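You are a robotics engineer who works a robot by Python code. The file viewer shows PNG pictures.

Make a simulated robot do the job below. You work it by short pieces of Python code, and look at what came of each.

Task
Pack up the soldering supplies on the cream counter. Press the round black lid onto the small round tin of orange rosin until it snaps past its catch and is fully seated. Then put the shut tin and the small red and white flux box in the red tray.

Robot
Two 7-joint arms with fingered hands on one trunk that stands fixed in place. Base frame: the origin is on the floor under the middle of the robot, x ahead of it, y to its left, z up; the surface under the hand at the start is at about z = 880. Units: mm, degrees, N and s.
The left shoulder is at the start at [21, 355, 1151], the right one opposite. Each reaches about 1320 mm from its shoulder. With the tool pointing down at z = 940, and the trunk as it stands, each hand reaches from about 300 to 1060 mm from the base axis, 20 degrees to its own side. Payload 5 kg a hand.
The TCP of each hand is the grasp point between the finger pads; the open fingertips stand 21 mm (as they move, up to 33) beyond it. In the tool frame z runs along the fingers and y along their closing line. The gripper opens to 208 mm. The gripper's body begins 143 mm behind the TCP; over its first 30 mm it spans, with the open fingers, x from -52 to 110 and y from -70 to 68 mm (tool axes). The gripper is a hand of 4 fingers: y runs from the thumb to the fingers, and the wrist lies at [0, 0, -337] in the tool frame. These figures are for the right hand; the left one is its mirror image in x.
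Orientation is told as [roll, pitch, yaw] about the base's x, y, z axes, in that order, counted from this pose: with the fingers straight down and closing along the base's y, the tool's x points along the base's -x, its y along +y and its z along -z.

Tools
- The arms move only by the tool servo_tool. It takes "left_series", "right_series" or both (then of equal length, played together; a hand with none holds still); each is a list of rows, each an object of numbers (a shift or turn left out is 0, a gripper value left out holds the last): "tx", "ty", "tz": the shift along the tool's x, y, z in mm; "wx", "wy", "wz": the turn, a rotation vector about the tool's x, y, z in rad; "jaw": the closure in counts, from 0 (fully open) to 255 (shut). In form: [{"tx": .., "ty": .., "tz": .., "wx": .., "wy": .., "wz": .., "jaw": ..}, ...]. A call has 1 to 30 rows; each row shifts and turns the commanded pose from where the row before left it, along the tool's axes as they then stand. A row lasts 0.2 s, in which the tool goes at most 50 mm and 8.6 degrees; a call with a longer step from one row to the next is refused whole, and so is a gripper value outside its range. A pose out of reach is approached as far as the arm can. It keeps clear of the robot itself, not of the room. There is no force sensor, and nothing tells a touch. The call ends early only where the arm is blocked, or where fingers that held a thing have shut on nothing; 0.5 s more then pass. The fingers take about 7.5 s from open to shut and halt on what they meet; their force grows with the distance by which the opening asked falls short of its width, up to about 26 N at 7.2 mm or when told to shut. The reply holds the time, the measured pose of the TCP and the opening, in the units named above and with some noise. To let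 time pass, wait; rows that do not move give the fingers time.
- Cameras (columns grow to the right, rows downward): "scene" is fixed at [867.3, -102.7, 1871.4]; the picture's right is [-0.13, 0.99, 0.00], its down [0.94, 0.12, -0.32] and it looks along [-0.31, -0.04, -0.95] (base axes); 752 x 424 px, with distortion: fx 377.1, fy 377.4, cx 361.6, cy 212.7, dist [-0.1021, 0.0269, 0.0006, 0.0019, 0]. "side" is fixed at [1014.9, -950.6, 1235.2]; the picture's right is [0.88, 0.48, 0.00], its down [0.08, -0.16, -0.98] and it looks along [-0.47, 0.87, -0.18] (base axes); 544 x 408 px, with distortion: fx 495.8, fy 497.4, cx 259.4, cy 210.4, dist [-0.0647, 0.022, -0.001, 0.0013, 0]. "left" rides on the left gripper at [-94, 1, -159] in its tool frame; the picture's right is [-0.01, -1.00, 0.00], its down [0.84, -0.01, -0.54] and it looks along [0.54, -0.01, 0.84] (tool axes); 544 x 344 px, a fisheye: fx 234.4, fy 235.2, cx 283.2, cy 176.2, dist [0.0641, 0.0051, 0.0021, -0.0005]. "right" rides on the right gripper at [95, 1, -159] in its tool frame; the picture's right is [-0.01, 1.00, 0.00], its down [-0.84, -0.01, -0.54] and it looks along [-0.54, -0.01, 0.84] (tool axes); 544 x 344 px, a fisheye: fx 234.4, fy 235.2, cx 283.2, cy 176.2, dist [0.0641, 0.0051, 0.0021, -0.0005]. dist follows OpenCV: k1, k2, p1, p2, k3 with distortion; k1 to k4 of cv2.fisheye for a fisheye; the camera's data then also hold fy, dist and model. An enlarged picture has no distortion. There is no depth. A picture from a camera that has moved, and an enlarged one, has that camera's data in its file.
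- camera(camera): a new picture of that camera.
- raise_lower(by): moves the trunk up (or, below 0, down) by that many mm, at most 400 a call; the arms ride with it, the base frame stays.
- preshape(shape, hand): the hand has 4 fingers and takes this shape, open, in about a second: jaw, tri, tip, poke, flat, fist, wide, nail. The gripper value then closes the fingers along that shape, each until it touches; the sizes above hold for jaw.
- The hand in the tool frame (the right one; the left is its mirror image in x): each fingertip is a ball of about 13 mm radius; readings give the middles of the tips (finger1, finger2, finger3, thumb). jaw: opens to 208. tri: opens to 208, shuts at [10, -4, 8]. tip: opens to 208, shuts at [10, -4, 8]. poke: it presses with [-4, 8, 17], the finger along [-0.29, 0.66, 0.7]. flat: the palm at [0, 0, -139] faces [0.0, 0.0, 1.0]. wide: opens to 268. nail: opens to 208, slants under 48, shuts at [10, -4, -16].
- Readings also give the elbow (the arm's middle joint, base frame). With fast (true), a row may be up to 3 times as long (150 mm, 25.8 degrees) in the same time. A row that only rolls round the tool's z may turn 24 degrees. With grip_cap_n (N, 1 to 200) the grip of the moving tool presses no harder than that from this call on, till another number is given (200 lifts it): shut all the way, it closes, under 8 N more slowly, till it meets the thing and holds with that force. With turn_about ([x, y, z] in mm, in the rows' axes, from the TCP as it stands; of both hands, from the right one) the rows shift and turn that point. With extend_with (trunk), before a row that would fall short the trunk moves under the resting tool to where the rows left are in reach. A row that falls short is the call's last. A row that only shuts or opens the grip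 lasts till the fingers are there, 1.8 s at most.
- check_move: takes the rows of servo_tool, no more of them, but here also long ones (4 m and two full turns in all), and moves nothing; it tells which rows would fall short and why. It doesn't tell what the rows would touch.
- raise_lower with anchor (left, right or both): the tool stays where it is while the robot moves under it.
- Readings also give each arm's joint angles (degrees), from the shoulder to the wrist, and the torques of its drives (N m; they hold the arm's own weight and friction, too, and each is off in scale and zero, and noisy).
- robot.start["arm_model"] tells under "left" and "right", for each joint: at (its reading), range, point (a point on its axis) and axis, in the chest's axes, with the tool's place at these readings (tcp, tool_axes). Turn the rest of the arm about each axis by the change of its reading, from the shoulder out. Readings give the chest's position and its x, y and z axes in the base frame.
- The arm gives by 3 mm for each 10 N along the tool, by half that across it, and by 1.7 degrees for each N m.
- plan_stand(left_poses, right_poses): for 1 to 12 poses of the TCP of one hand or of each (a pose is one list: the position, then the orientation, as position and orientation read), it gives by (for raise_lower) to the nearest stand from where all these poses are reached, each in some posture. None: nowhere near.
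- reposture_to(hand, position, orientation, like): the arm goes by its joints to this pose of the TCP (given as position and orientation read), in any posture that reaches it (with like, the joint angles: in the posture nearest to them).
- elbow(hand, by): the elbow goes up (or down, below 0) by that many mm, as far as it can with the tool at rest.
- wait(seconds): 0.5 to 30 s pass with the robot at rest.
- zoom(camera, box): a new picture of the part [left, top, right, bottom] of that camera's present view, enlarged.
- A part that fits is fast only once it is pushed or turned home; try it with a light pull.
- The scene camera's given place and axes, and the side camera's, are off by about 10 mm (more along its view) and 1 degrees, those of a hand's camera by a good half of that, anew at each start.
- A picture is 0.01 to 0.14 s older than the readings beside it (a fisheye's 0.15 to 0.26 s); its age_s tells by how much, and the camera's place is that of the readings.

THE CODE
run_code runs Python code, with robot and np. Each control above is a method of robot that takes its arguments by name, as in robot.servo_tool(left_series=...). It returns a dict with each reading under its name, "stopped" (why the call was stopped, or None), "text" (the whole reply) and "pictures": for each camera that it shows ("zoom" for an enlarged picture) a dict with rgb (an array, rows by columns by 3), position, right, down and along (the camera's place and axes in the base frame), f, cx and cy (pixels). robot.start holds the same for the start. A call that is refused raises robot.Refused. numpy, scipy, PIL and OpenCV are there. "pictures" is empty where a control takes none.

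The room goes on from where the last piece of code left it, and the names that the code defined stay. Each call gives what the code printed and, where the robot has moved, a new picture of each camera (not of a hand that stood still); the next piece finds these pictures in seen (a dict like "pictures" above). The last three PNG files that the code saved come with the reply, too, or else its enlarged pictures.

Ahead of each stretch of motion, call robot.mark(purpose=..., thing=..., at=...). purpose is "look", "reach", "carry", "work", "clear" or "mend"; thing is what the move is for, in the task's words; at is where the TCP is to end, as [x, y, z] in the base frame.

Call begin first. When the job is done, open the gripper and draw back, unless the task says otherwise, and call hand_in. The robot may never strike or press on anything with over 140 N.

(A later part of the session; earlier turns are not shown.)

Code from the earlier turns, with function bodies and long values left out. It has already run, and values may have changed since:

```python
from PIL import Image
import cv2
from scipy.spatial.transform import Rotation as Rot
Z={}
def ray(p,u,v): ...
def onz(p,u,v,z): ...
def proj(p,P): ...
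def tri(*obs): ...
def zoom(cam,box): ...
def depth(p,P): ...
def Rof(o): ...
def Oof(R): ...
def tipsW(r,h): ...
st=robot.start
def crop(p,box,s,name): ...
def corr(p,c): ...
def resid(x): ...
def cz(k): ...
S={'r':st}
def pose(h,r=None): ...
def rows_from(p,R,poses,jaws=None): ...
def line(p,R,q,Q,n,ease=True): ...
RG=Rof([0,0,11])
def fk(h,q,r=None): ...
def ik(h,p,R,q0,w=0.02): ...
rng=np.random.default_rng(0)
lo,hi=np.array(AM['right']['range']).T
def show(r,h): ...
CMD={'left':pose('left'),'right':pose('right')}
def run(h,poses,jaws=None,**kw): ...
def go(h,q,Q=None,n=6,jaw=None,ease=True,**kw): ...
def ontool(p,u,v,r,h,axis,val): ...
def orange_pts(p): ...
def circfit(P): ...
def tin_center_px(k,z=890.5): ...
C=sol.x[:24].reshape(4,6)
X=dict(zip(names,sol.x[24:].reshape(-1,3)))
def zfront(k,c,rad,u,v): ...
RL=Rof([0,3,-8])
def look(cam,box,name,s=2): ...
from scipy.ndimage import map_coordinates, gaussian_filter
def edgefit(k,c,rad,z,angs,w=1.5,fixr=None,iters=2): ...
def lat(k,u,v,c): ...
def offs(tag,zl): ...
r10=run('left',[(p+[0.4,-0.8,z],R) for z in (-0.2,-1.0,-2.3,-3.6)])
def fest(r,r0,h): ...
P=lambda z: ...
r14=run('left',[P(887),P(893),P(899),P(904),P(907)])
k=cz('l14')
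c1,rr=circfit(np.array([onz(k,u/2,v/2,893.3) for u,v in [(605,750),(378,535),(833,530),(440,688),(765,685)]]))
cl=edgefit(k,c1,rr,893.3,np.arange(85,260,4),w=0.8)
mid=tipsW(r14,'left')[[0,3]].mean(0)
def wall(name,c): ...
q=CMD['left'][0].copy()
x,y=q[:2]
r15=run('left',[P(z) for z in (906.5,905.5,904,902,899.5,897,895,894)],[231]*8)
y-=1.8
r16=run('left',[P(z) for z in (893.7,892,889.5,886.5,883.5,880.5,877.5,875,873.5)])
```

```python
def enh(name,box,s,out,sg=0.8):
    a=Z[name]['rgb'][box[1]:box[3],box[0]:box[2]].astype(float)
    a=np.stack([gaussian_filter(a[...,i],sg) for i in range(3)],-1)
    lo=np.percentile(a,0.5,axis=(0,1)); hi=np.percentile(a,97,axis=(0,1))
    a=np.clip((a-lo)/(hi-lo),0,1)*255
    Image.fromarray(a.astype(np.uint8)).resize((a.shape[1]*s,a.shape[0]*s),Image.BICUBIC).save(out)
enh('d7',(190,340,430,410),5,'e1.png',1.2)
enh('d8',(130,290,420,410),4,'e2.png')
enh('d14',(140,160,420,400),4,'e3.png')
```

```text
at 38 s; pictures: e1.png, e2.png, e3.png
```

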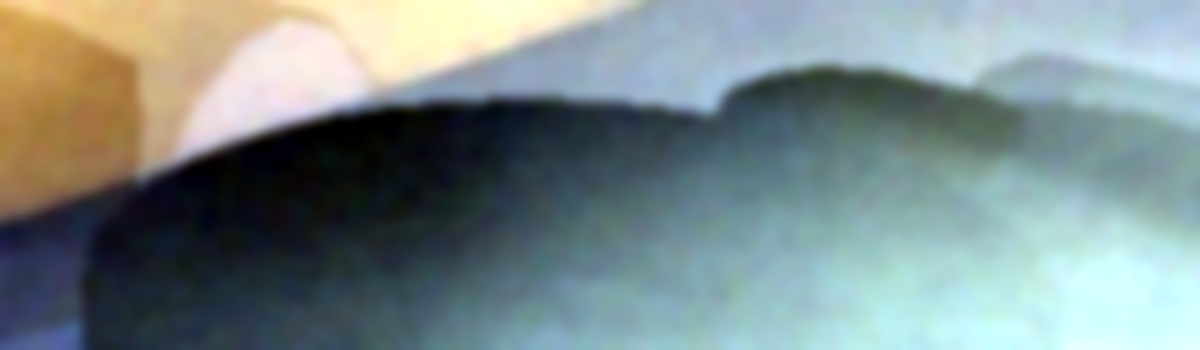

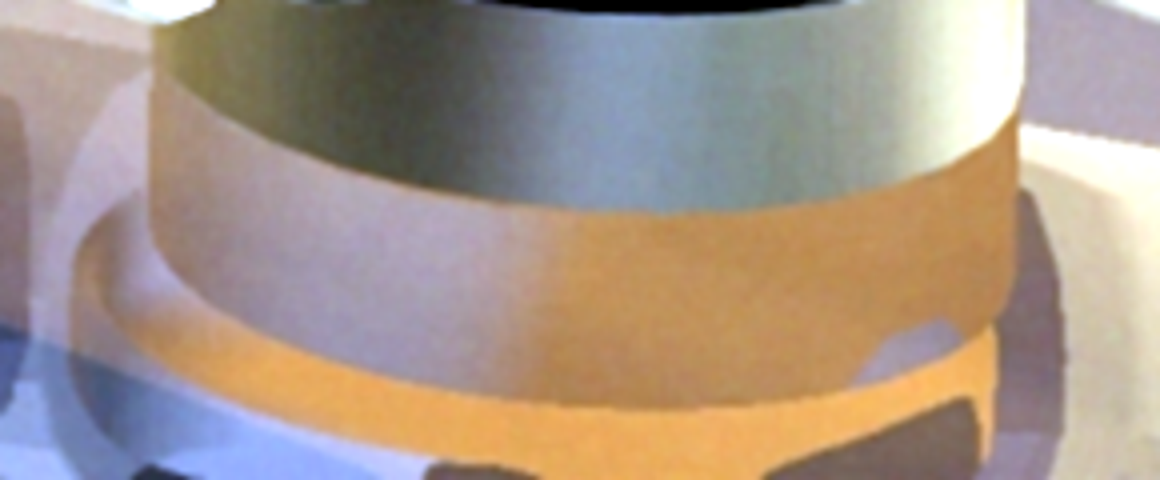

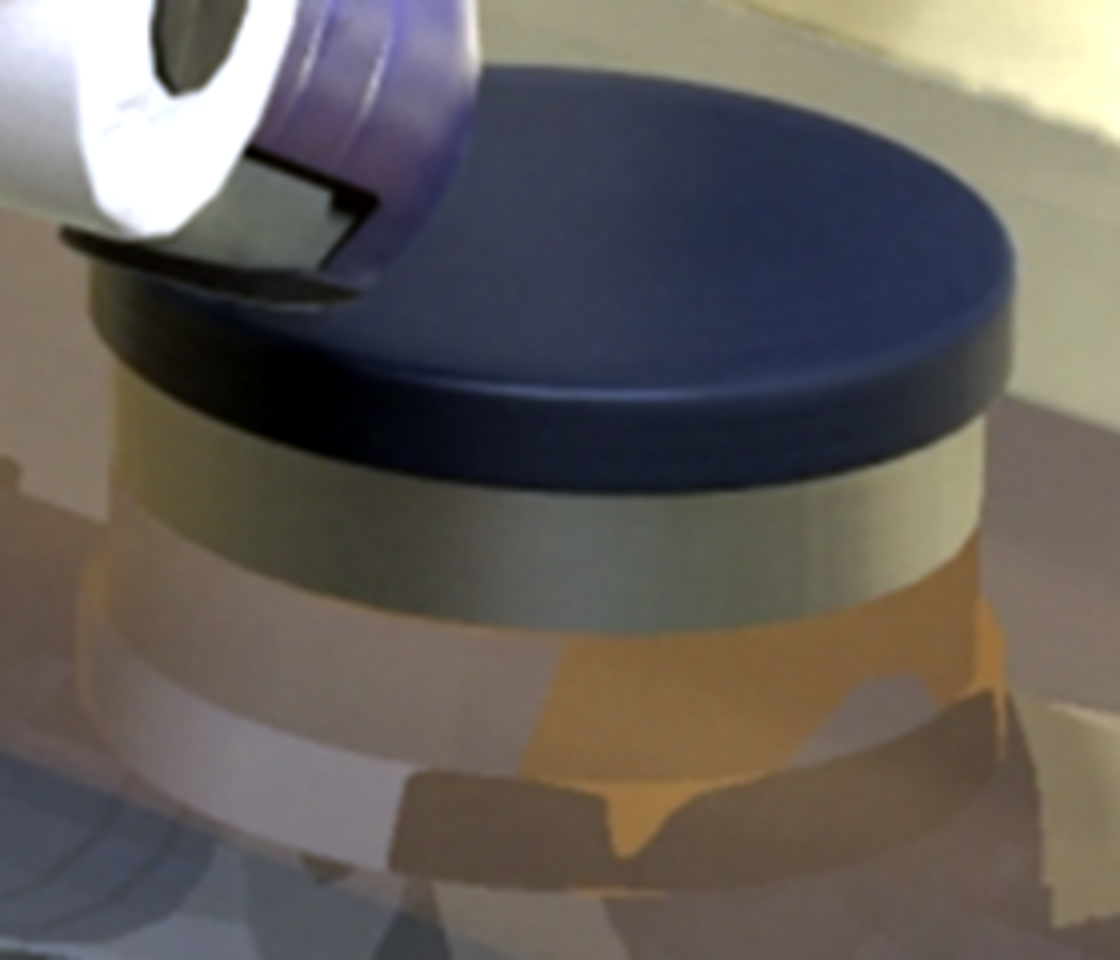

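```python
r17=run('left',[P(z) for z in (871.5,869,866.5,865)])
print(CMD['left'][0],fest(r17,r15,'left'),tipsW(r17,'left'))
look('side',[328,280,388,325],'d17'); wall('d17',[749.6,-71])
```

```text
t 39.3 stopped None
  position [721.0, -67.0, 890.5]
  orientation [-0.1, -0.2, -8.0]
  finger_gap 20.6
  fingertips [[-29.4, 22.1, -15.6], [29.0, 21.7, -15.5], [29.2, -22.2, -15.5], [-29.5, -22.2, -16.5]]
  joint angles [102.8, 4.4, -99.8, 75.0, -75.5, 84.9, -29.1]
  joint torques [28.88, -8.14, 6.38, -4.27, -1.49, -1.07, 0.22]
  chest [-1.7, 0.2, 1150.1]
["left joints allow a turn about the tool's z of: [140.0, -220.0]"]
[719.7  -66.36 865.  ] [-7.54  5.89 55.18] [[753.14 -49.17 906.16]
 [695.25 -41.44 905.86]
 [688.94 -84.89 905.94]
 [747.07 -93.05 907.14]]
d17 (array([751.21, -71.75]), 23.05, 0.162) lid bottom above glass [6.56 7.78 7.7  7.76 7.88]
at 39 s; pictures: scene, side, d17.png
```

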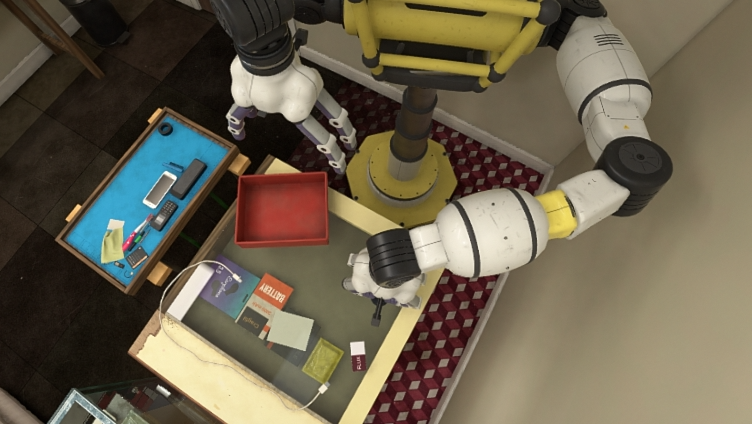

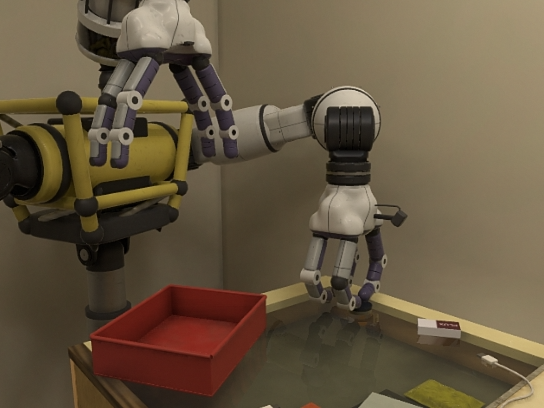

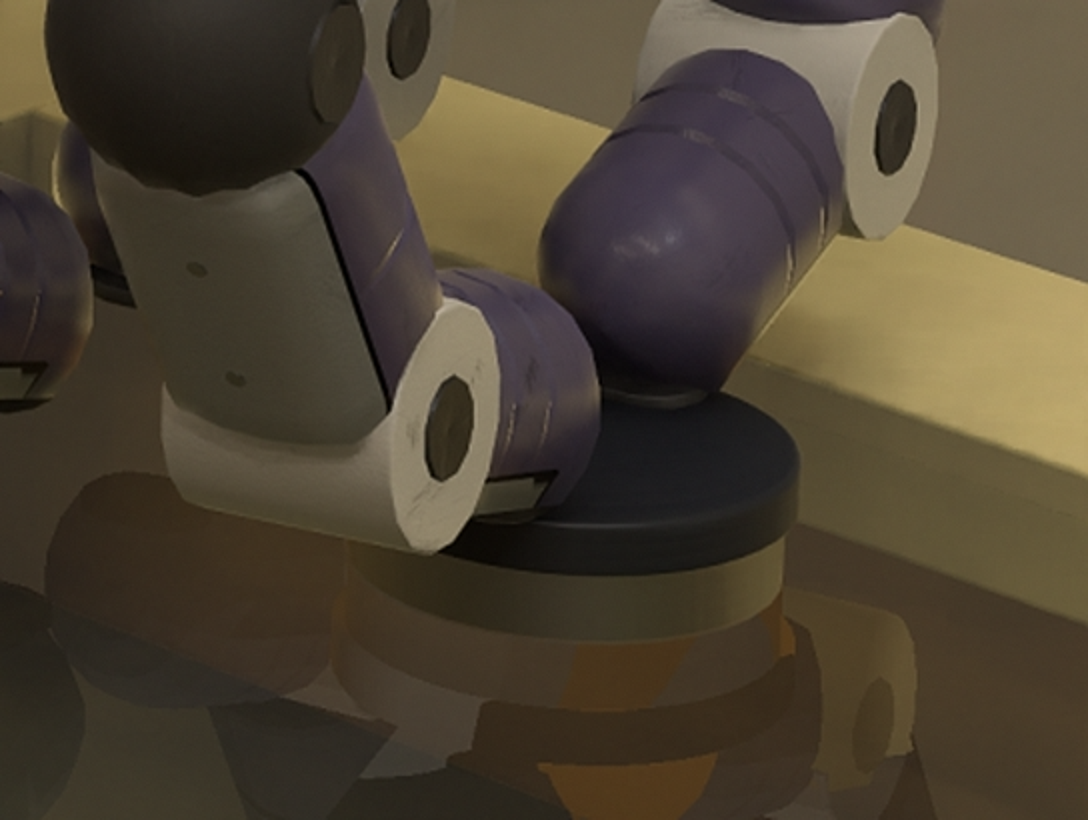

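```python
sc=corr(st['pictures']['scene'],C[0])
np.set_printoptions(precision=1,suppress=True)
print('left wall',[onz(sc,u,v,0) for u,v in [(510,250),(470,345),(432,418)]])
print('back wall',[onz(sc,u,v,0) for u,v in [(305,57),(440,119),(510,156)]])
q0=np.array(S['r']['right_joint angles'])
for tgt in ([720,-75,1050],[720,-75,900],[904,-106,900],[556,-360,1000],[556,-360,900]):
    q,e=ik('right',np.array(tgt,float),RG,np.array([110,10,-100,75,-60,85,110.])); print(tgt,q,round(e,2),fk('right',q)[2][3])
for i in range(40):
    q,e=ik('right',np.array([720,-75,1050.]),RG,rng.uniform(lo,hi))
    if e<1: print(q,fk('right',q)[2][3])
for tgt in ([670,200,1080],[600,220,1080]):
    q,e=ik('left',np.array(tgt,float),RL,np.array(S['r']['left_joint angles'])); print(tgt,q,round(e,2),fk('left',q)[2][3])
```

```text
left wall [array([324.4, 602. ,   0. ]), array([819.7, 415. ,   0. ]), array([1163.9,  259.8,    0. ])]
back wall [array([-762.1, -679.1,    0. ]), array([-412.3,  190.9,    0. ]), array([-225.6,  602.6,    0. ])]
[720, -75, 1050] [ 119.9   16.6 -106.9   81.4  -60.7   87.5  138.9] 0.0 [ 456.  -466.1 1389.4]
[720, -75, 900] [ 112.1   17.4 -111.2   87.4  -67.8   77.6  142.7] 0.01 [ 483.8 -474.1 1324.3]
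[904, -106, 900] [ 103.8    6.2 -110.4   48.5  -67.2   85.5  118. ] 0.01 [ 517.  -375.1 1259.6]
[556, -360, 1000] [ 122.9   55.  -106.7  118.   -68.8   91.   139.5] 0.01 [ 294.2 -752.  1316. ]
[556, -360, 900] [ 116.3   56.  -110.5  121.5  -76.8   84.   141.3] 0.01 [ 305.6 -757.9 1277.8]
[  92.7   14.9  -65.8   81.4   88.9 -115.   -34.1] [ 518.3 -452.9 1189. ]
[  92.7   14.9  -65.8   81.4   88.9 -115.   -34.1] [ 518.3 -452.9 1188.9]
[ 142.9   -0.9 -147.    81.4  -20.2   67.2  114.9] [ 350.4 -326.8 1537.6]
[ 92.7  14.9 -65.8  81.4 -91.1 115.  145.9] [ 518.3 -452.9 1189.1]
[106.   18.1 -86.1  81.4 -76.  100.9 144.2] [ 494.3 -477.8 1289.7]
[ 100.6   17.3  -77.8   81.4   98.  -106.4  -34.6] [ 505.8 -472.1 1248.9]
[ 131.2   11.3 -124.8   81.4  -45.2   77.   131. ] [ 413.  -424.3 1467.2]
[ 121.5   16.1 -109.4   81.4  121.3  -86.   -42. ] [ 450.5 -462.1 1400.9]
[104.4  17.9 -83.6  81.4 -77.8 102.5 144.6] [ 498.  -476.7 1277.4]
[  92.7   14.9  -65.8   81.4   88.9 -115.   -34.1] [ 518.3 -452.9 1188.9]
[670, 200, 1080] [114.8  31.1 -94.3  91.5 -66.1  99.7 -36.5] 0.0 [ 433.   587.1 1338.2]
[600, 220, 1080] [116.6  36.8 -93.3 102.8 -63.8  99.1 -30.7] 0.0 [ 404.1  631.4 1340.1]
at 39 s; pictures: none, as the robot has not moved
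```

```python
lc=corr(st['pictures']['left'],C[2])
W=np.array([onz(lc,u,v,0) for u,v in [(213,195),(218,100),(226,10)]]); print(W)
nw=np.array([0.38,0.925,0]); print(W@nw,'start elbow',np.array(st['left_elbow'])@nw)
for tgt in ([800,130,1150],[780,160,1180],[830,150,1150],[850,160,1120],[820,170,1180]):
    q=np.array(S['r']['left_joint angles'])
    for pp,RR in line(CMD['left'][0],RL,np.array(tgt,float),RL,8,False): q,e=ik('left',pp,RR,q)
    el=fk('left',q)[2][3]; print(tgt,q,round(e,2),el,el@nw)
for a,b in (((213,110),(90,255)),((203,341),(217,441))):
    print(tri((cz('s_tray'),*a),(cz('r_tray'),*b)))
print(tri((cz('s_tray'),216,109),(cz('l_tray'),309,364)))
k=cz('d_tray'); o,d=ray(k,254,136); s=np.linalg.norm(X['t1'][:2]+[2,-1.5]-o[:2])/np.linalg.norm(d[:2]); print(o+s*d)
k=cz('r_tray'); o,d=ray(k,217,441); s=np.linalg.norm(X['t3'][:2]+[-2,1.5]-o[:2])/np.linalg.norm(d[:2]); print(o+s*d)
p,R=CMD['left']; print(robot.check_move(left_series=rows_from(p,R,line(p,R,np.array([830,150,1150.]),R,10,False)))['text'])
```

```text
[[-149.1  807.2    0. ]
 [ 517.8  520.     0. ]
 [ 999.4  326.7    0. ]]
[690.  677.7 681.9] start elbow 610.6935000000001
[800, 130, 1150] [115.   12.5 -94.5  57.1 -67.9 106.3 -51.4] 0.0 [ 477.8  429.9 1360.9] 579.2249543048974
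[780, 160, 1180] [117.1  16.  -93.7  60.7 -66.8 108.2 -50.7] 0.0 [ 464.7  460.8 1375.3] 602.7796744204509
[830, 150, 1150] [114.4  10.9 -95.4  50.3 -69.2 107.1 -56.8] 0.0 [ 481.9  415.9 1356.2] 567.8398696541352
[850, 160, 1120] [112.5  10.7 -96.4  48.5 -70.3 105.5 -59. ] 0.0 [ 489.   414.1 1340. ] 568.8886403914792
[820, 170, 1180] [116.2  12.5 -94.9  50.9 -68.6 109.1 -57.3] 0.0 [ 473.4  429.6 1370.2] 577.2717164234388
(array([ 492.7, -489. ,  894.3]), [1.0, 1.0])
(array([ 655.1, -454.6,  899.8]), [1.9, 1.9])
(array([ 486.8, -491.3,  885.8]), [1.4, 1.4])
[ 444.7 -261.4  883. ]
[ 667.4 -461.   877.4]
every row is in reach
left fingertips at the last pose, as now bent (base frame): [[862.0, 169.0, 1165.0], [804.0, 176.0, 1167.0], [798.0, 133.0, 1167.0], [857.0, 125.0, 1164.0]]
at 39 s; pictures: scene, side
```

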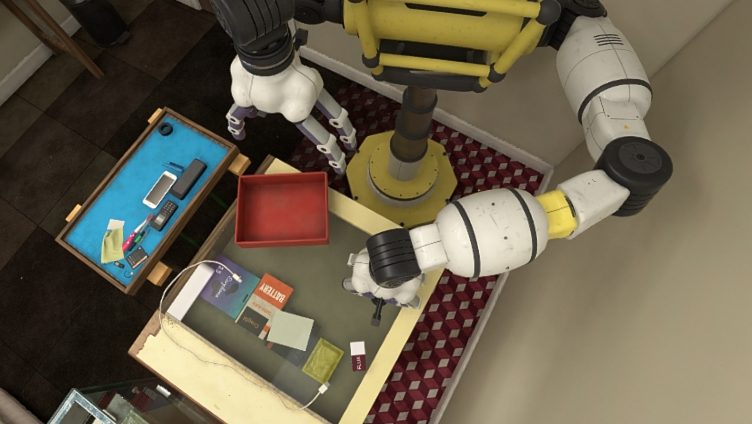

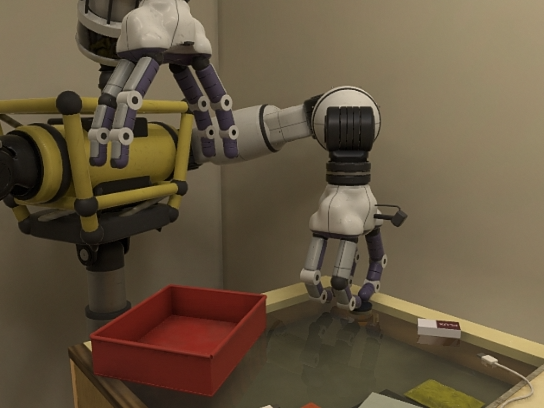

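```python
def bez(ctrl,R,Q,n,ease=True):
    ctrl=np.array(ctrl,float); ts=np.linspace(0,1,400); 
    from math import comb
    m=len(ctrl)-1; Pp=sum(comb(m,i)*((1-ts)**(m-i)*ts**i)[:,None]*ctrl[i] for i in range(m+1))
    L=np.r_[0,np.cumsum(np.linalg.norm(np.diff(Pp,axis=0),axis=1))]; L/=L[-1]
    w=Rot.from_matrix(R.T@Q).as_rotvec(); o=[]
    for i in range(1,n+1):
        s=0.5-0.5*np.cos(np.pi*i/n) if ease else i/n
        o.append((np.array([np.interp(s,L,Pp[:,j]) for j in range(3)]),R@Rot.from_rotvec(w*s).as_matrix()))
    return o
robot.mark(purpose="clear",thing="round black lid",at=[840,160,1160])
p,R=CMD['left']
ps=[P(871),P(880),P(890),P(902)]+bez([[x,y,902],[x,y,1000],[780,40,1090],[840,160,1160]],R,R,14)[1:]
n=len(ps); jaws=[None]*5+[150]*(n-5)
r18=robot.servo_tool(left_series=rows_from(p,R,ps,jaws),right_series=[{'jaw':110}]*n)
CMD['left']=ps[-1]; S['r']=r18; show(r18,'left'); show(r18,'right'); print(r18['left_elbow'],np.array(r18['left_elbow'])@nw)
look('side',[339,292,379,322],'d18'); wall('d18',[751,-71.5])
look('scene',[350,280,410,314],'s18',1)
```

```text
t 43.0 stopped None
  position [839.7, 159.9, 1159.9]
  orientation [-0.2, 3.1, -8.0]
  finger_gap 85.5
  fingertips [[-29.7, 56.0, 8.4], [29.0, 55.7, 7.8], [29.4, -55.5, 8.7], [-29.4, -56.3, 8.6]]
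  joint angles [114.8, 10.5, -95.4, 47.7, -69.5, 108.1, -59.0]
  joint torques [70.7, -5.42, 20.06, -9.0, -1.05, 0.56, 0.28]
  chest [0.7, -0.3, 1150.1]
["left joints allow a turn about the tool's z of: [110.0, -240.0]", "right joints allow a turn about the tool's z of: [20.0, -350.0]"]
t 43.0 stopped None
  position [487.0, -297.8, 1194.2]
  orientation [0.0, -0.1, -12.8]
  finger_gap 117.7
  fingertips [[29.0, 70.7, 7.9], [-29.4, 70.8, 8.0], [-28.8, -70.7, 8.0], [29.0, -72.6, 9.4]]
  joint angles [-11.7, 146.8, 38.9, 112.8, -33.6, 81.1, 147.7]
  joint torques [27.95, 9.31, 14.76, -20.69, -0.26, 0.3, -0.1]
  chest [0.7, -0.3, 1150.1]
["left joints allow a turn about the tool's z of: [110.0, -240.0]", "right joints allow a turn about the tool's z of: [20.0, -350.0]"]
[484.5, 410.3, 1360.3] 563.6375
d18 (array([751.4, -72. ]), 23.05, 0.046) lid bottom above glass [8.4 8.3 8.2 8.4 8.4]
at 43 s; pictures: scene, right, left, side, d18.png, s18.png
```

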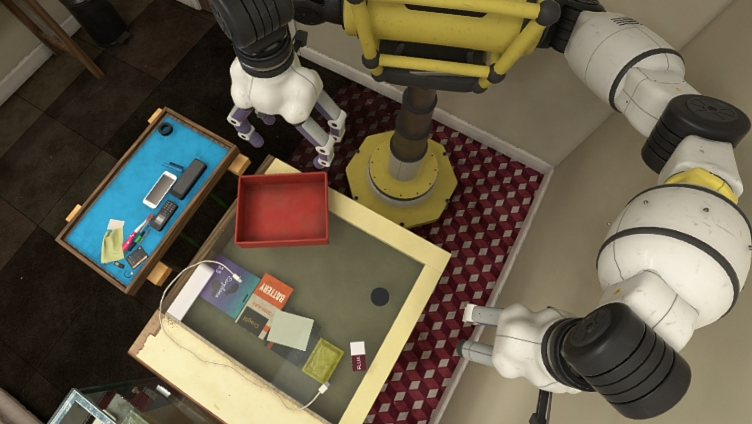

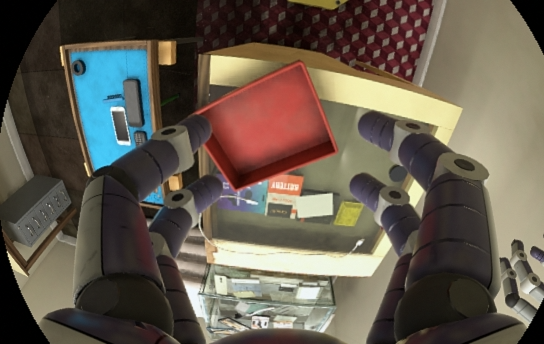

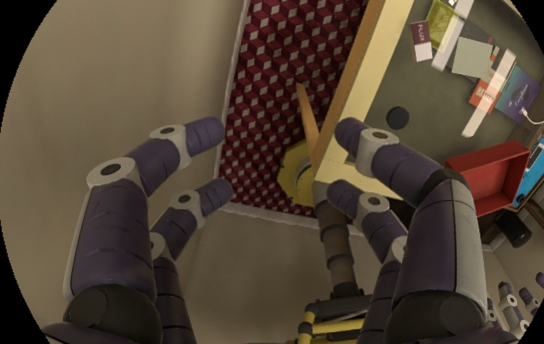

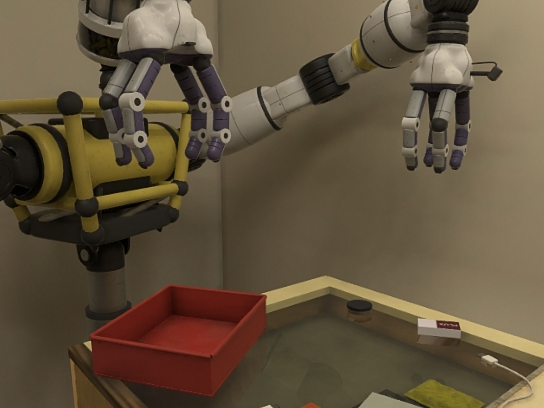

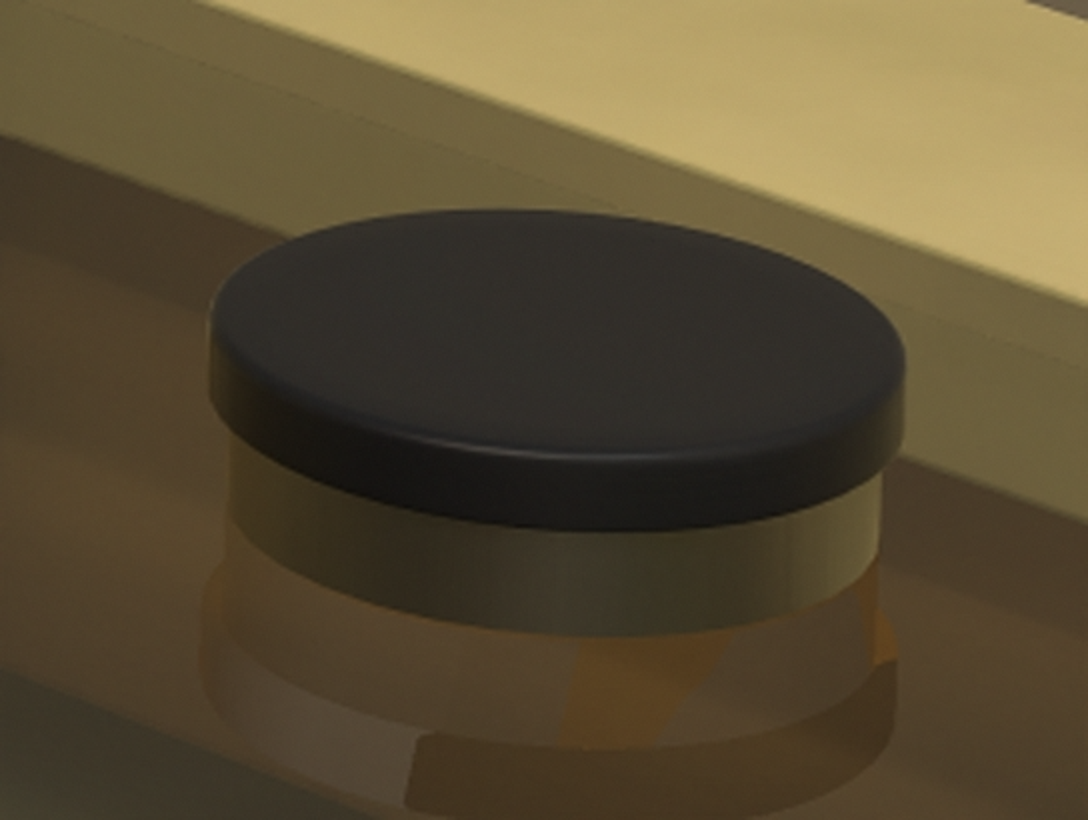

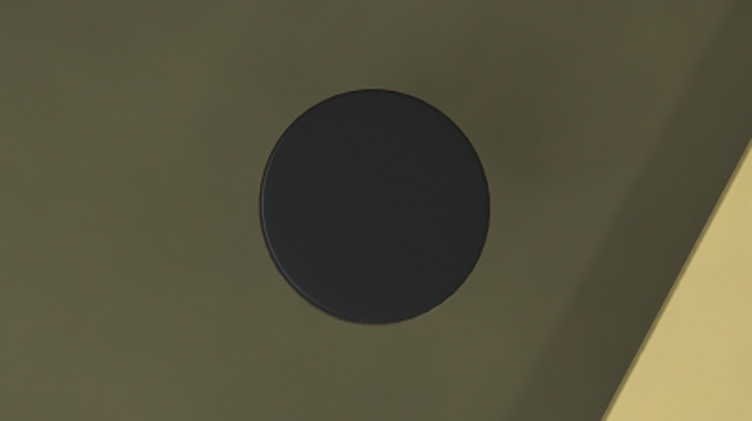

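```python
TIN=onz(cz('s18'),376,206,893.5); print(TIN)
robot.mark(purpose="reach",thing="shut rosin tin",at=[float(TIN[0]),float(TIN[1]),904])
try:
    r19=robot.reposture_to(hand='right',position=[715,-115,1090],orientation=[0,0,10],like=[118,22,-100,86,-65,92,142])
    S['r']=r19; CMD['right']=(np.array([715,-115,1090.]),Rof([0,0,10])); show(r19,'right'); print(r19['left_position'])
except robot.Refused as e: print('refused',e)
```

```text
[751.4 -70.7 893.5]
refused it found no way there; nothing moved
at 43 s; pictures: scene, side
```

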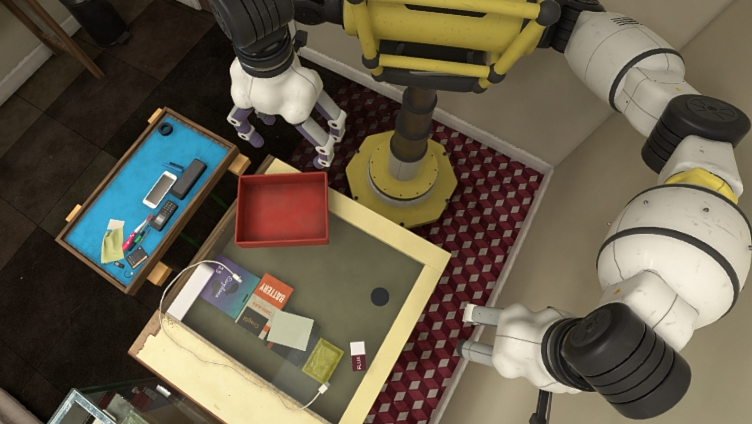

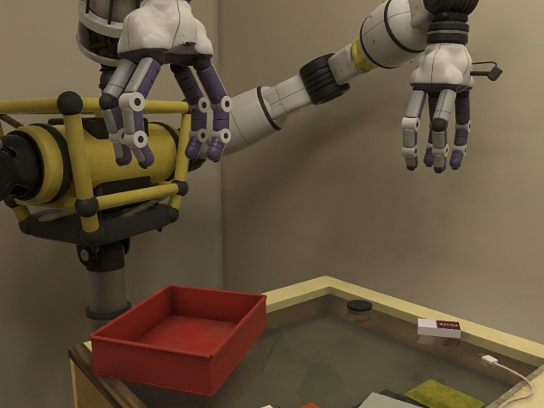

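```python
from scipy.optimize import minimize
qa=np.array(S['r']['right_joint angles']); R10=Rof([0,0,10])
qb,e=ik('right',np.array([725,-105,1060.]),R10,np.array([110,20,-92,84,-70,95,142.])); print(qb,e)
def seg(q0,q1,n=9):
    F=[fk('right',q0+(q1-q0)*s) for s in np.linspace(0,1,n)]
    Pp=np.array([f[0] for f in F]); tilt=np.degrees(np.arccos(np.clip([-f[1][2,2] for f in F],-1,1)))
    a,b=Pp[0],Pp[-1]; t=np.clip((Pp-a)@(b-a)/((b-a)@(b-a)),0,1); dev=np.linalg.norm(Pp-a-t[:,None]*(b-a),axis=1)
    return Pp,tilt,dev.max(),min(a[2],b[2])-Pp[:,2].min(),np.array([f[2][3] for f in F])
print('direct',seg(qa,qb))
def cost(v):
    c=0
    for q0,q1 in ((qa,v),(v,qb)):
        Pp,tilt,dev,sink,_=seg(q0,q1,6)
        c+=np.linalg.norm(np.diff(Pp,axis=0),axis=1).sum()+0.06*(tilt**2).sum()+0.5*max(0,dev-150)**2+max(0,sink-25)**2+max(0,1040-Pp[:,2].min())**2+0.003*((q1-q0)**2).sum()
    return c
bl=lo+6; bh=hi-6; bh[3]=130
o=minimize(cost,np.array([50,90,-22,125,-60,105,146.]),bounds=list(zip(bl,bh)),method='L-BFGS-B',options={'maxiter':40})
qv=o.x; print(qv,o.fun); pv,Rv,_,_=fk('right',qv); print(pv,Oof(Rv))
for a,b in ((qa,qv),(qv,qb)):
    Pp,tilt,dev,sink,el=seg(a,b); print(np.c_[Pp,tilt,el],dev,sink)
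```

```text
[111.5  20.7 -93.   82.3 -70.8  97.1 142.3] 0.000268655497792102
direct (array([[ 487. , -298.8, 1194.8],
       [ 507.6, -467.6, 1249.7],
       [ 508. , -592.6, 1225.7],
       [ 534.2, -634.4, 1150. ],
       [ 593.4, -583. , 1074.1],
       [ 657.8, -460.3, 1032.5],
       [ 698.1, -310.7, 1025.3],
       [ 712.6, -181.9, 1035.1],
       [ 725. , -105. , 1060. ]]), array([ 0. , 14. , 26.8, 37.7, 44.9, 46. , 38.8, 23.1,  0. ]), np.float64(341.8426676355817), np.float64(34.72629466623903), array([[ 139.2, -615.1, 1574. ],
       [  33.7, -730.7, 1496.8],
       [ -16. , -814.8, 1371.1],
       [   7.3, -859.3, 1234.6],
       [  97.4, -860.3, 1128.6],
       [ 227.1, -818.4, 1084.3],
       [ 357. , -738.5, 1113. ],
       [ 449. , -629.1, 1203.4],
       [ 477.7, -500.7, 1326.6]]))
[ 75.4  74.6 -35.6 130.  -66.8 109.  145. ] 1127.6327304315464
[ 446.  -455.4 1078. ] [10.  -9.3  4.2]
[[ 487.  -298.8 1194.8    0.   139.2 -615.1 1574. ]
 [ 468.1 -404.2 1221.3    4.2   59.6 -684.4 1539.2]
 [ 438.7 -485.8 1220.9    7.7   -1.7 -744.9 1480.2]
 [ 412.6 -539.2 1198.3   10.9  -37.2 -794.6 1405. ]
 [ 398.3 -563.6 1163.3   14.   -42.9 -831.9 1323.8]
 [ 398.1 -561.5 1126.8   16.2  -18.7 -855.6 1247.5]
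 [ 409.4 -538.2 1097.7   17.1   31.6 -865.1 1186.4]
 [ 427.1 -500.5 1081.    16.   100.8 -860.2 1148.8]
 [ 446.  -455.4 1078.    13.6  179.3 -841.2 1139.8]] 150.32704521869877 0.0
[[ 446.  -455.4 1078.    13.6  179.3 -841.2 1139.8]
 [ 489.9 -412.4 1080.6   15.6  237.5 -818.1 1138.9]
 [ 530.9 -365.4 1081.9   17.   292.7 -788.1 1147.1]
 [ 568.4 -315.6 1081.2   17.3  343.2 -751.7 1163.6]
 [ 602.5 -265.1 1078.2   16.4  387.3 -709.6 1187.5]
 [ 633.7 -216.5 1073.1   14.2  423.6 -662.6 1217.4]
 [ 663.5 -172.2 1066.9   10.7  451.1 -611.5 1251.7]
 [ 693.4 -134.6 1061.5    5.9  469.3 -557.2 1288.7]
 [ 725.  -105.  1060.     0.   477.7 -500.7 1326.6]] 13.680902266869829 0.0
at 43 s; pictures: none, as the robot has not moved
```

```python
try:
    r19=robot.reposture_to(hand='right',position=[float(v) for v in pv],orientation=[float(v) for v in Oof(Rv)],like=[float(v) for v in qv])
    S['r']=r19; CMD['right']=(pv,Rv); show(r19,'right')
    assert r19['stopped'] is None and r19['right_joint angles'][1]<89
    r20=robot.reposture_to(hand='right',position=[725,-105,1060],orientation=[0,0,10],like=[float(v) for v in qb])
    S['r']=r20; CMD['right']=(np.array([725,-105,1060.]),R10); show(r20,'right'); print(r20['left_position'])
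except robot.Refused as e: print('refused',e)
```

```text
t 49.8 stopped None
  position [446.1, -455.3, 1078.4]
  orientation [10.1, -9.1, 4.2]
  finger_gap 118.2
  fingertips [[29.1, 72.0, 7.9], [-28.7, 71.5, 7.9], [-28.8, -70.7, 8.0], [29.0, -72.6, 9.4]]
  joint angles [75.7, 74.9, -36.1, 129.9, -66.8, 108.8, 144.8]
  joint torques [24.83, 7.61, 18.27, -8.09, -0.49, -1.09, -0.05]
  chest [1.1, 0.0, 1151.4]
t 54.3 stopped None
  position [725.3, -105.3, 1059.6]
  orientation [0.0, -0.2, 10.0]
  finger_gap 118.2
  fingertips [[29.1, 72.0, 7.9], [-28.7, 71.5, 7.9], [-28.8, -70.7, 8.0], [29.0, -72.6, 9.4]]
  joint angles [111.6, 20.7, -93.0, 82.5, -70.8, 97.0, 142.3]
  joint torques [55.88, 0.18, 24.22, -8.25, -0.55, 0.02, 0.05]
  chest [1.1, -0.1, 1150.1]
[839.4, 159.4, 1159.5]
at 54 s; pictures: scene, right, side
```

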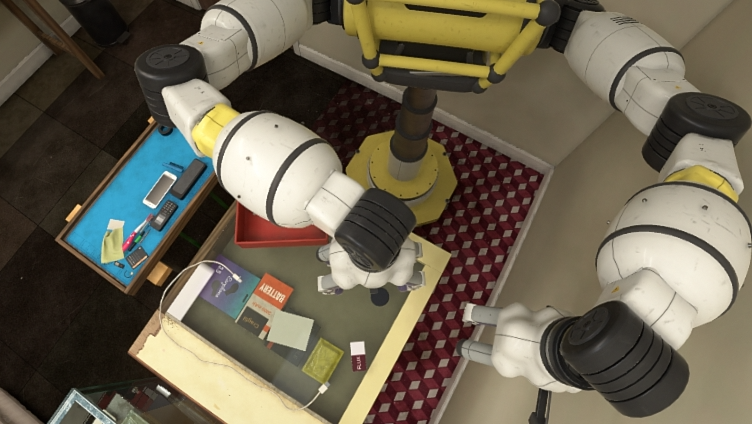

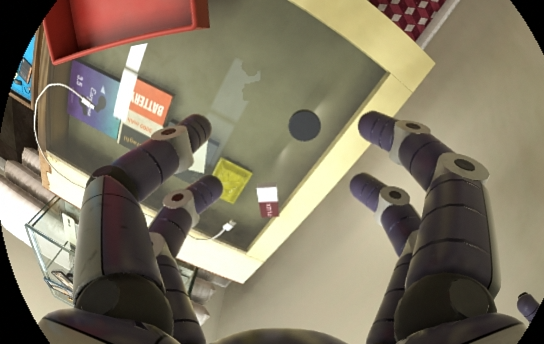

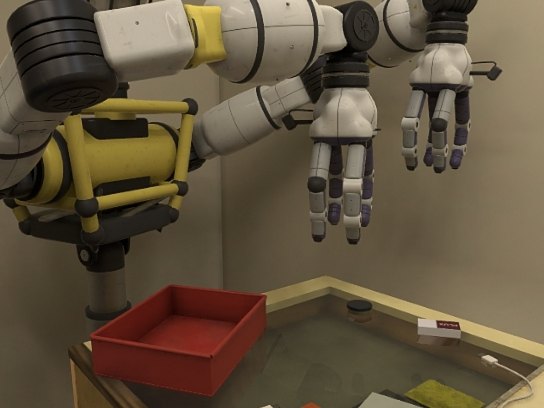

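```python
k=look('right',[275,97,335,153],'r20',1)
def dark_center(k,z):
    g=k['rgb'].astype(float); sc=gaussian_filter(g[...,1]-g[...,2],1.5); 
    h,w=sc.shape; th=0.5*(np.median(sc[h//2-20:h//2+20,w//2-20:w//2+20])+np.median(sc[:20]))
    cs,_=cv2.findContours((sc<th).astype(np.uint8),cv2.RETR_EXTERNAL,cv2.CHAIN_APPROX_NONE)
    c=max(cs,key=cv2.contourArea)[::5,0]; return circfit(np.array([onz(k,u,v,z) for u,v in c]))
print(dark_center(k,891.5))
p,R=CMD['right']; T=np.array([750.8,-70.2])
r21=run('right',bez([p,[*T,1000],[*T,926]],R,R10,13),[203]*13)
print(tipsW(r21,'right'))
k=look('right',[205,110,355,235],'r21'); look('side',[325,270,395,323],'d21')
```

```text
(array([753.5, -73.6]), np.float64(24.71232554135174))
t 57.2 stopped None
  position [749.8, -69.5, 927.2]
  orientation [-0.1, -0.1, 10.1]
  finger_gap 42.0
  fingertips [[28.2, 33.6, 8.2], [-29.3, 33.8, 7.9], [-28.9, -33.8, 7.9], [29.5, -33.8, 9.1]]
  joint angles [103.6, 17.4, -96.9, 81.3, -76.9, 89.3, 142.9]
  joint torques [59.56, 1.64, 24.93, -5.48, -0.48, 0.09, 0.13]
  chest [1.0, -0.1, 1150.1]
["right joints allow a turn about the tool's z of: [30.0, -310.0]"]
[[ 716.2  -41.4  918.9]
 [ 772.7  -31.1  919.3]
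 [ 784.2  -97.7  919.4]
 [ 726.7 -108.   918.1]]
at 57 s; pictures: scene, right, side, r20.png, r21.png, d21.png
```

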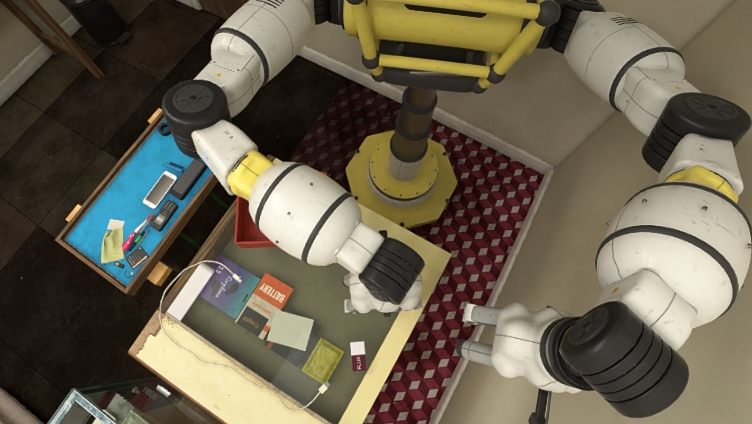

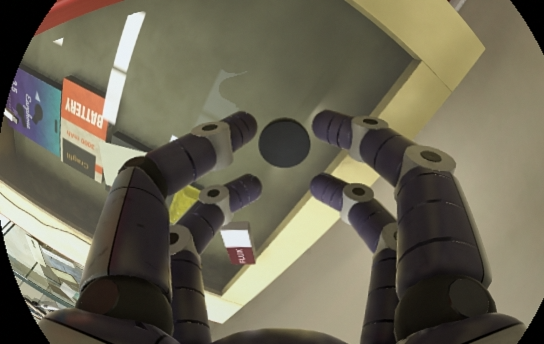

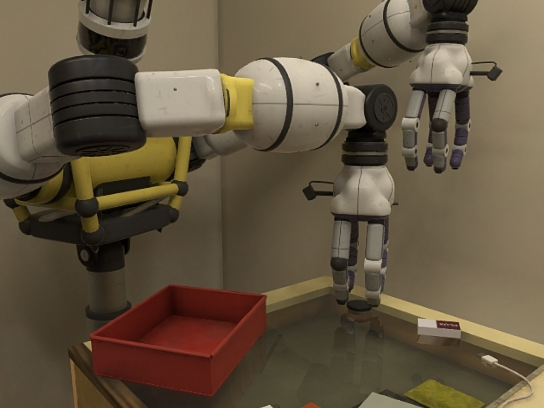

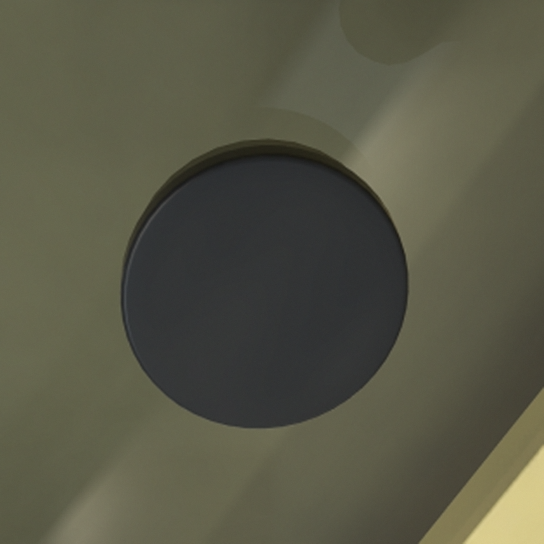

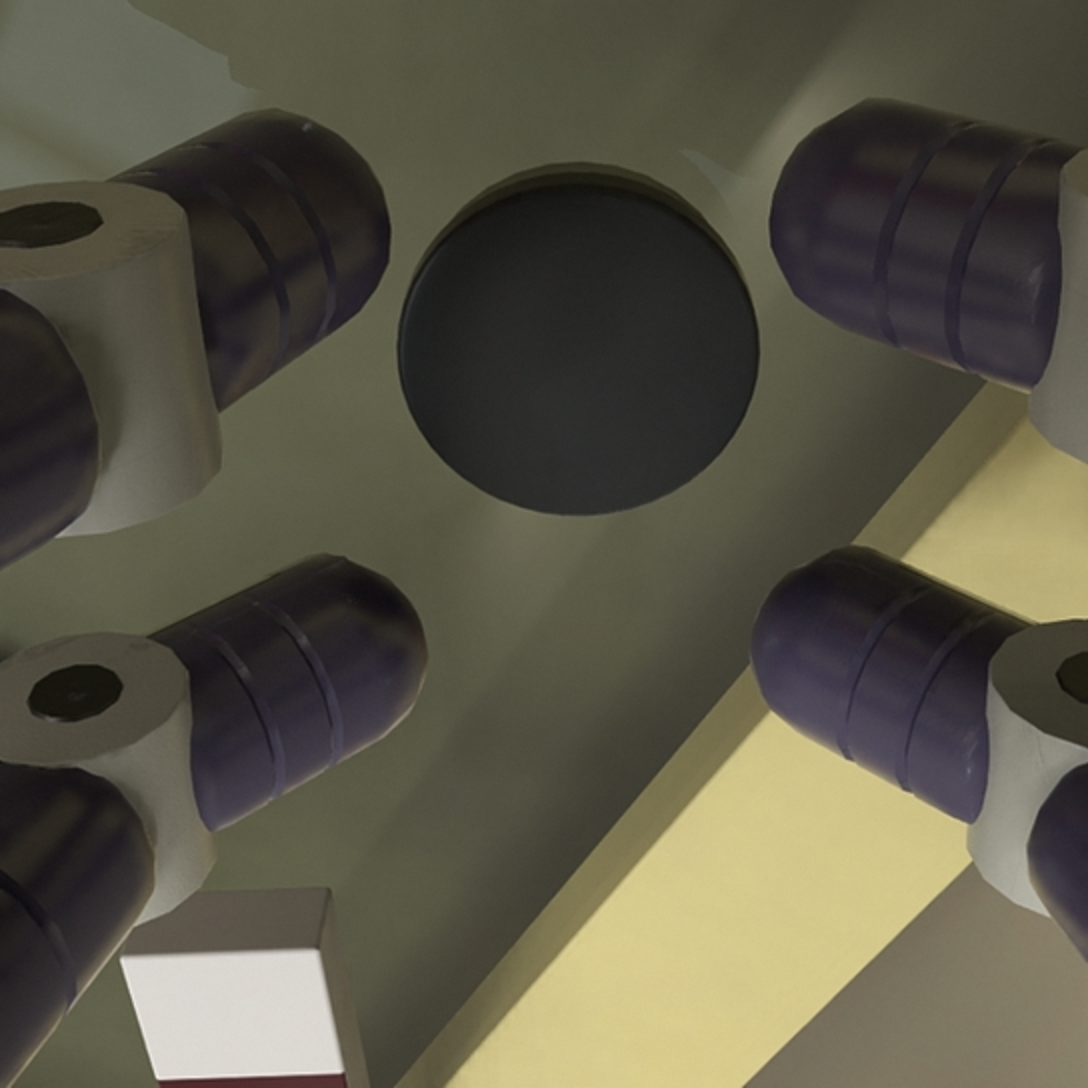

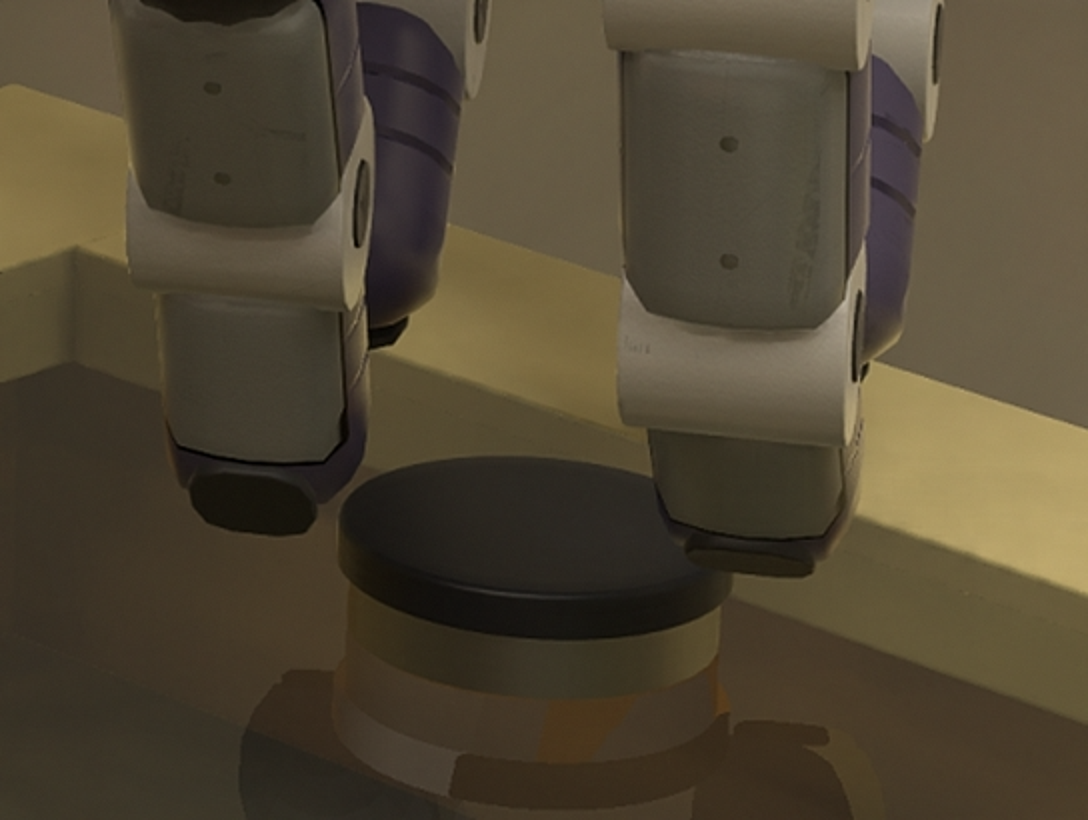

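```python
k=cz('r21'); print(circfit(np.array([onz(k,u/2,v/2,893.3) for u,v in [(580,516),(398,350),(759,345),(450,465),(705,465)]])))
print(proj(k,tipsW(r21,'right'))*2)
r22=go('right',[751.8,-70.6,903.3],None,5)
print(tipsW(r22,'right'))
r23=run('right',[CMD['right']],[255],grip_cap_n=8)
print(tipsW(r23,'right'))
k=look('right',[205,110,355,235],'r23'); look('side',[325,275,395,328],'d23')
```

```text
(array([750.7, -72.2]), np.float64(24.182414711176023))
[[899.5 222.6]
 [860.9 645.8]
 [343.1 648.4]
 [295.  217.5]]
t 58.5 stopped None
  position [750.8, -70.9, 903.9]
  orientation [-0.1, -0.1, 10.1]
  finger_gap 42.0
  fingertips [[28.2, 33.6, 8.2], [-29.3, 33.8, 7.9], [-28.9, -33.8, 7.9], [29.5, -33.8, 9.1]]
  joint angles [102.3, 17.7, -97.5, 81.9, -78.0, 87.9, 143.1]
  joint torques [57.34, 0.84, 25.86, -4.94, -0.48, 0.12, -0.18]
  chest [0.8, -0.1, 1150.1]
["right joints allow a turn about the tool's z of: [30.0, -310.0]"]
[[ 717.2  -42.8  895.6]
 [ 773.7  -32.5  896. ]
 [ 785.2  -99.1  896.1]
 [ 727.7 -109.4  894.8]]
t 60.1 stopped None
  position [751.1, -71.2, 903.5]
  orientation [-0.1, -0.1, 10.1]
  finger_gap 14.8
  fingertips [[29.2, 19.7, 7.6], [-29.2, 19.4, 8.5], [-29.0, -18.5, 8.0], [29.9, -18.0, 8.5]]
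  joint angles [102.3, 17.7, -97.6, 81.9, -78.0, 87.9, 143.1]
  joint torques [58.79, 1.03, 25.01, -4.84, -0.46, -0.22, -0.05]
  chest [0.9, -0.1, 1150.0]
["right joints allow a turn about the tool's z of: [30.0, -310.0]"]
[[718.9 -56.9 895.8]
 [776.5 -47.  895. ]
 [782.9 -84.3 895.6]
 [724.8 -94.2 895. ]]
at 60 s; pictures: scene, right, side, r23.png, d23.png
```

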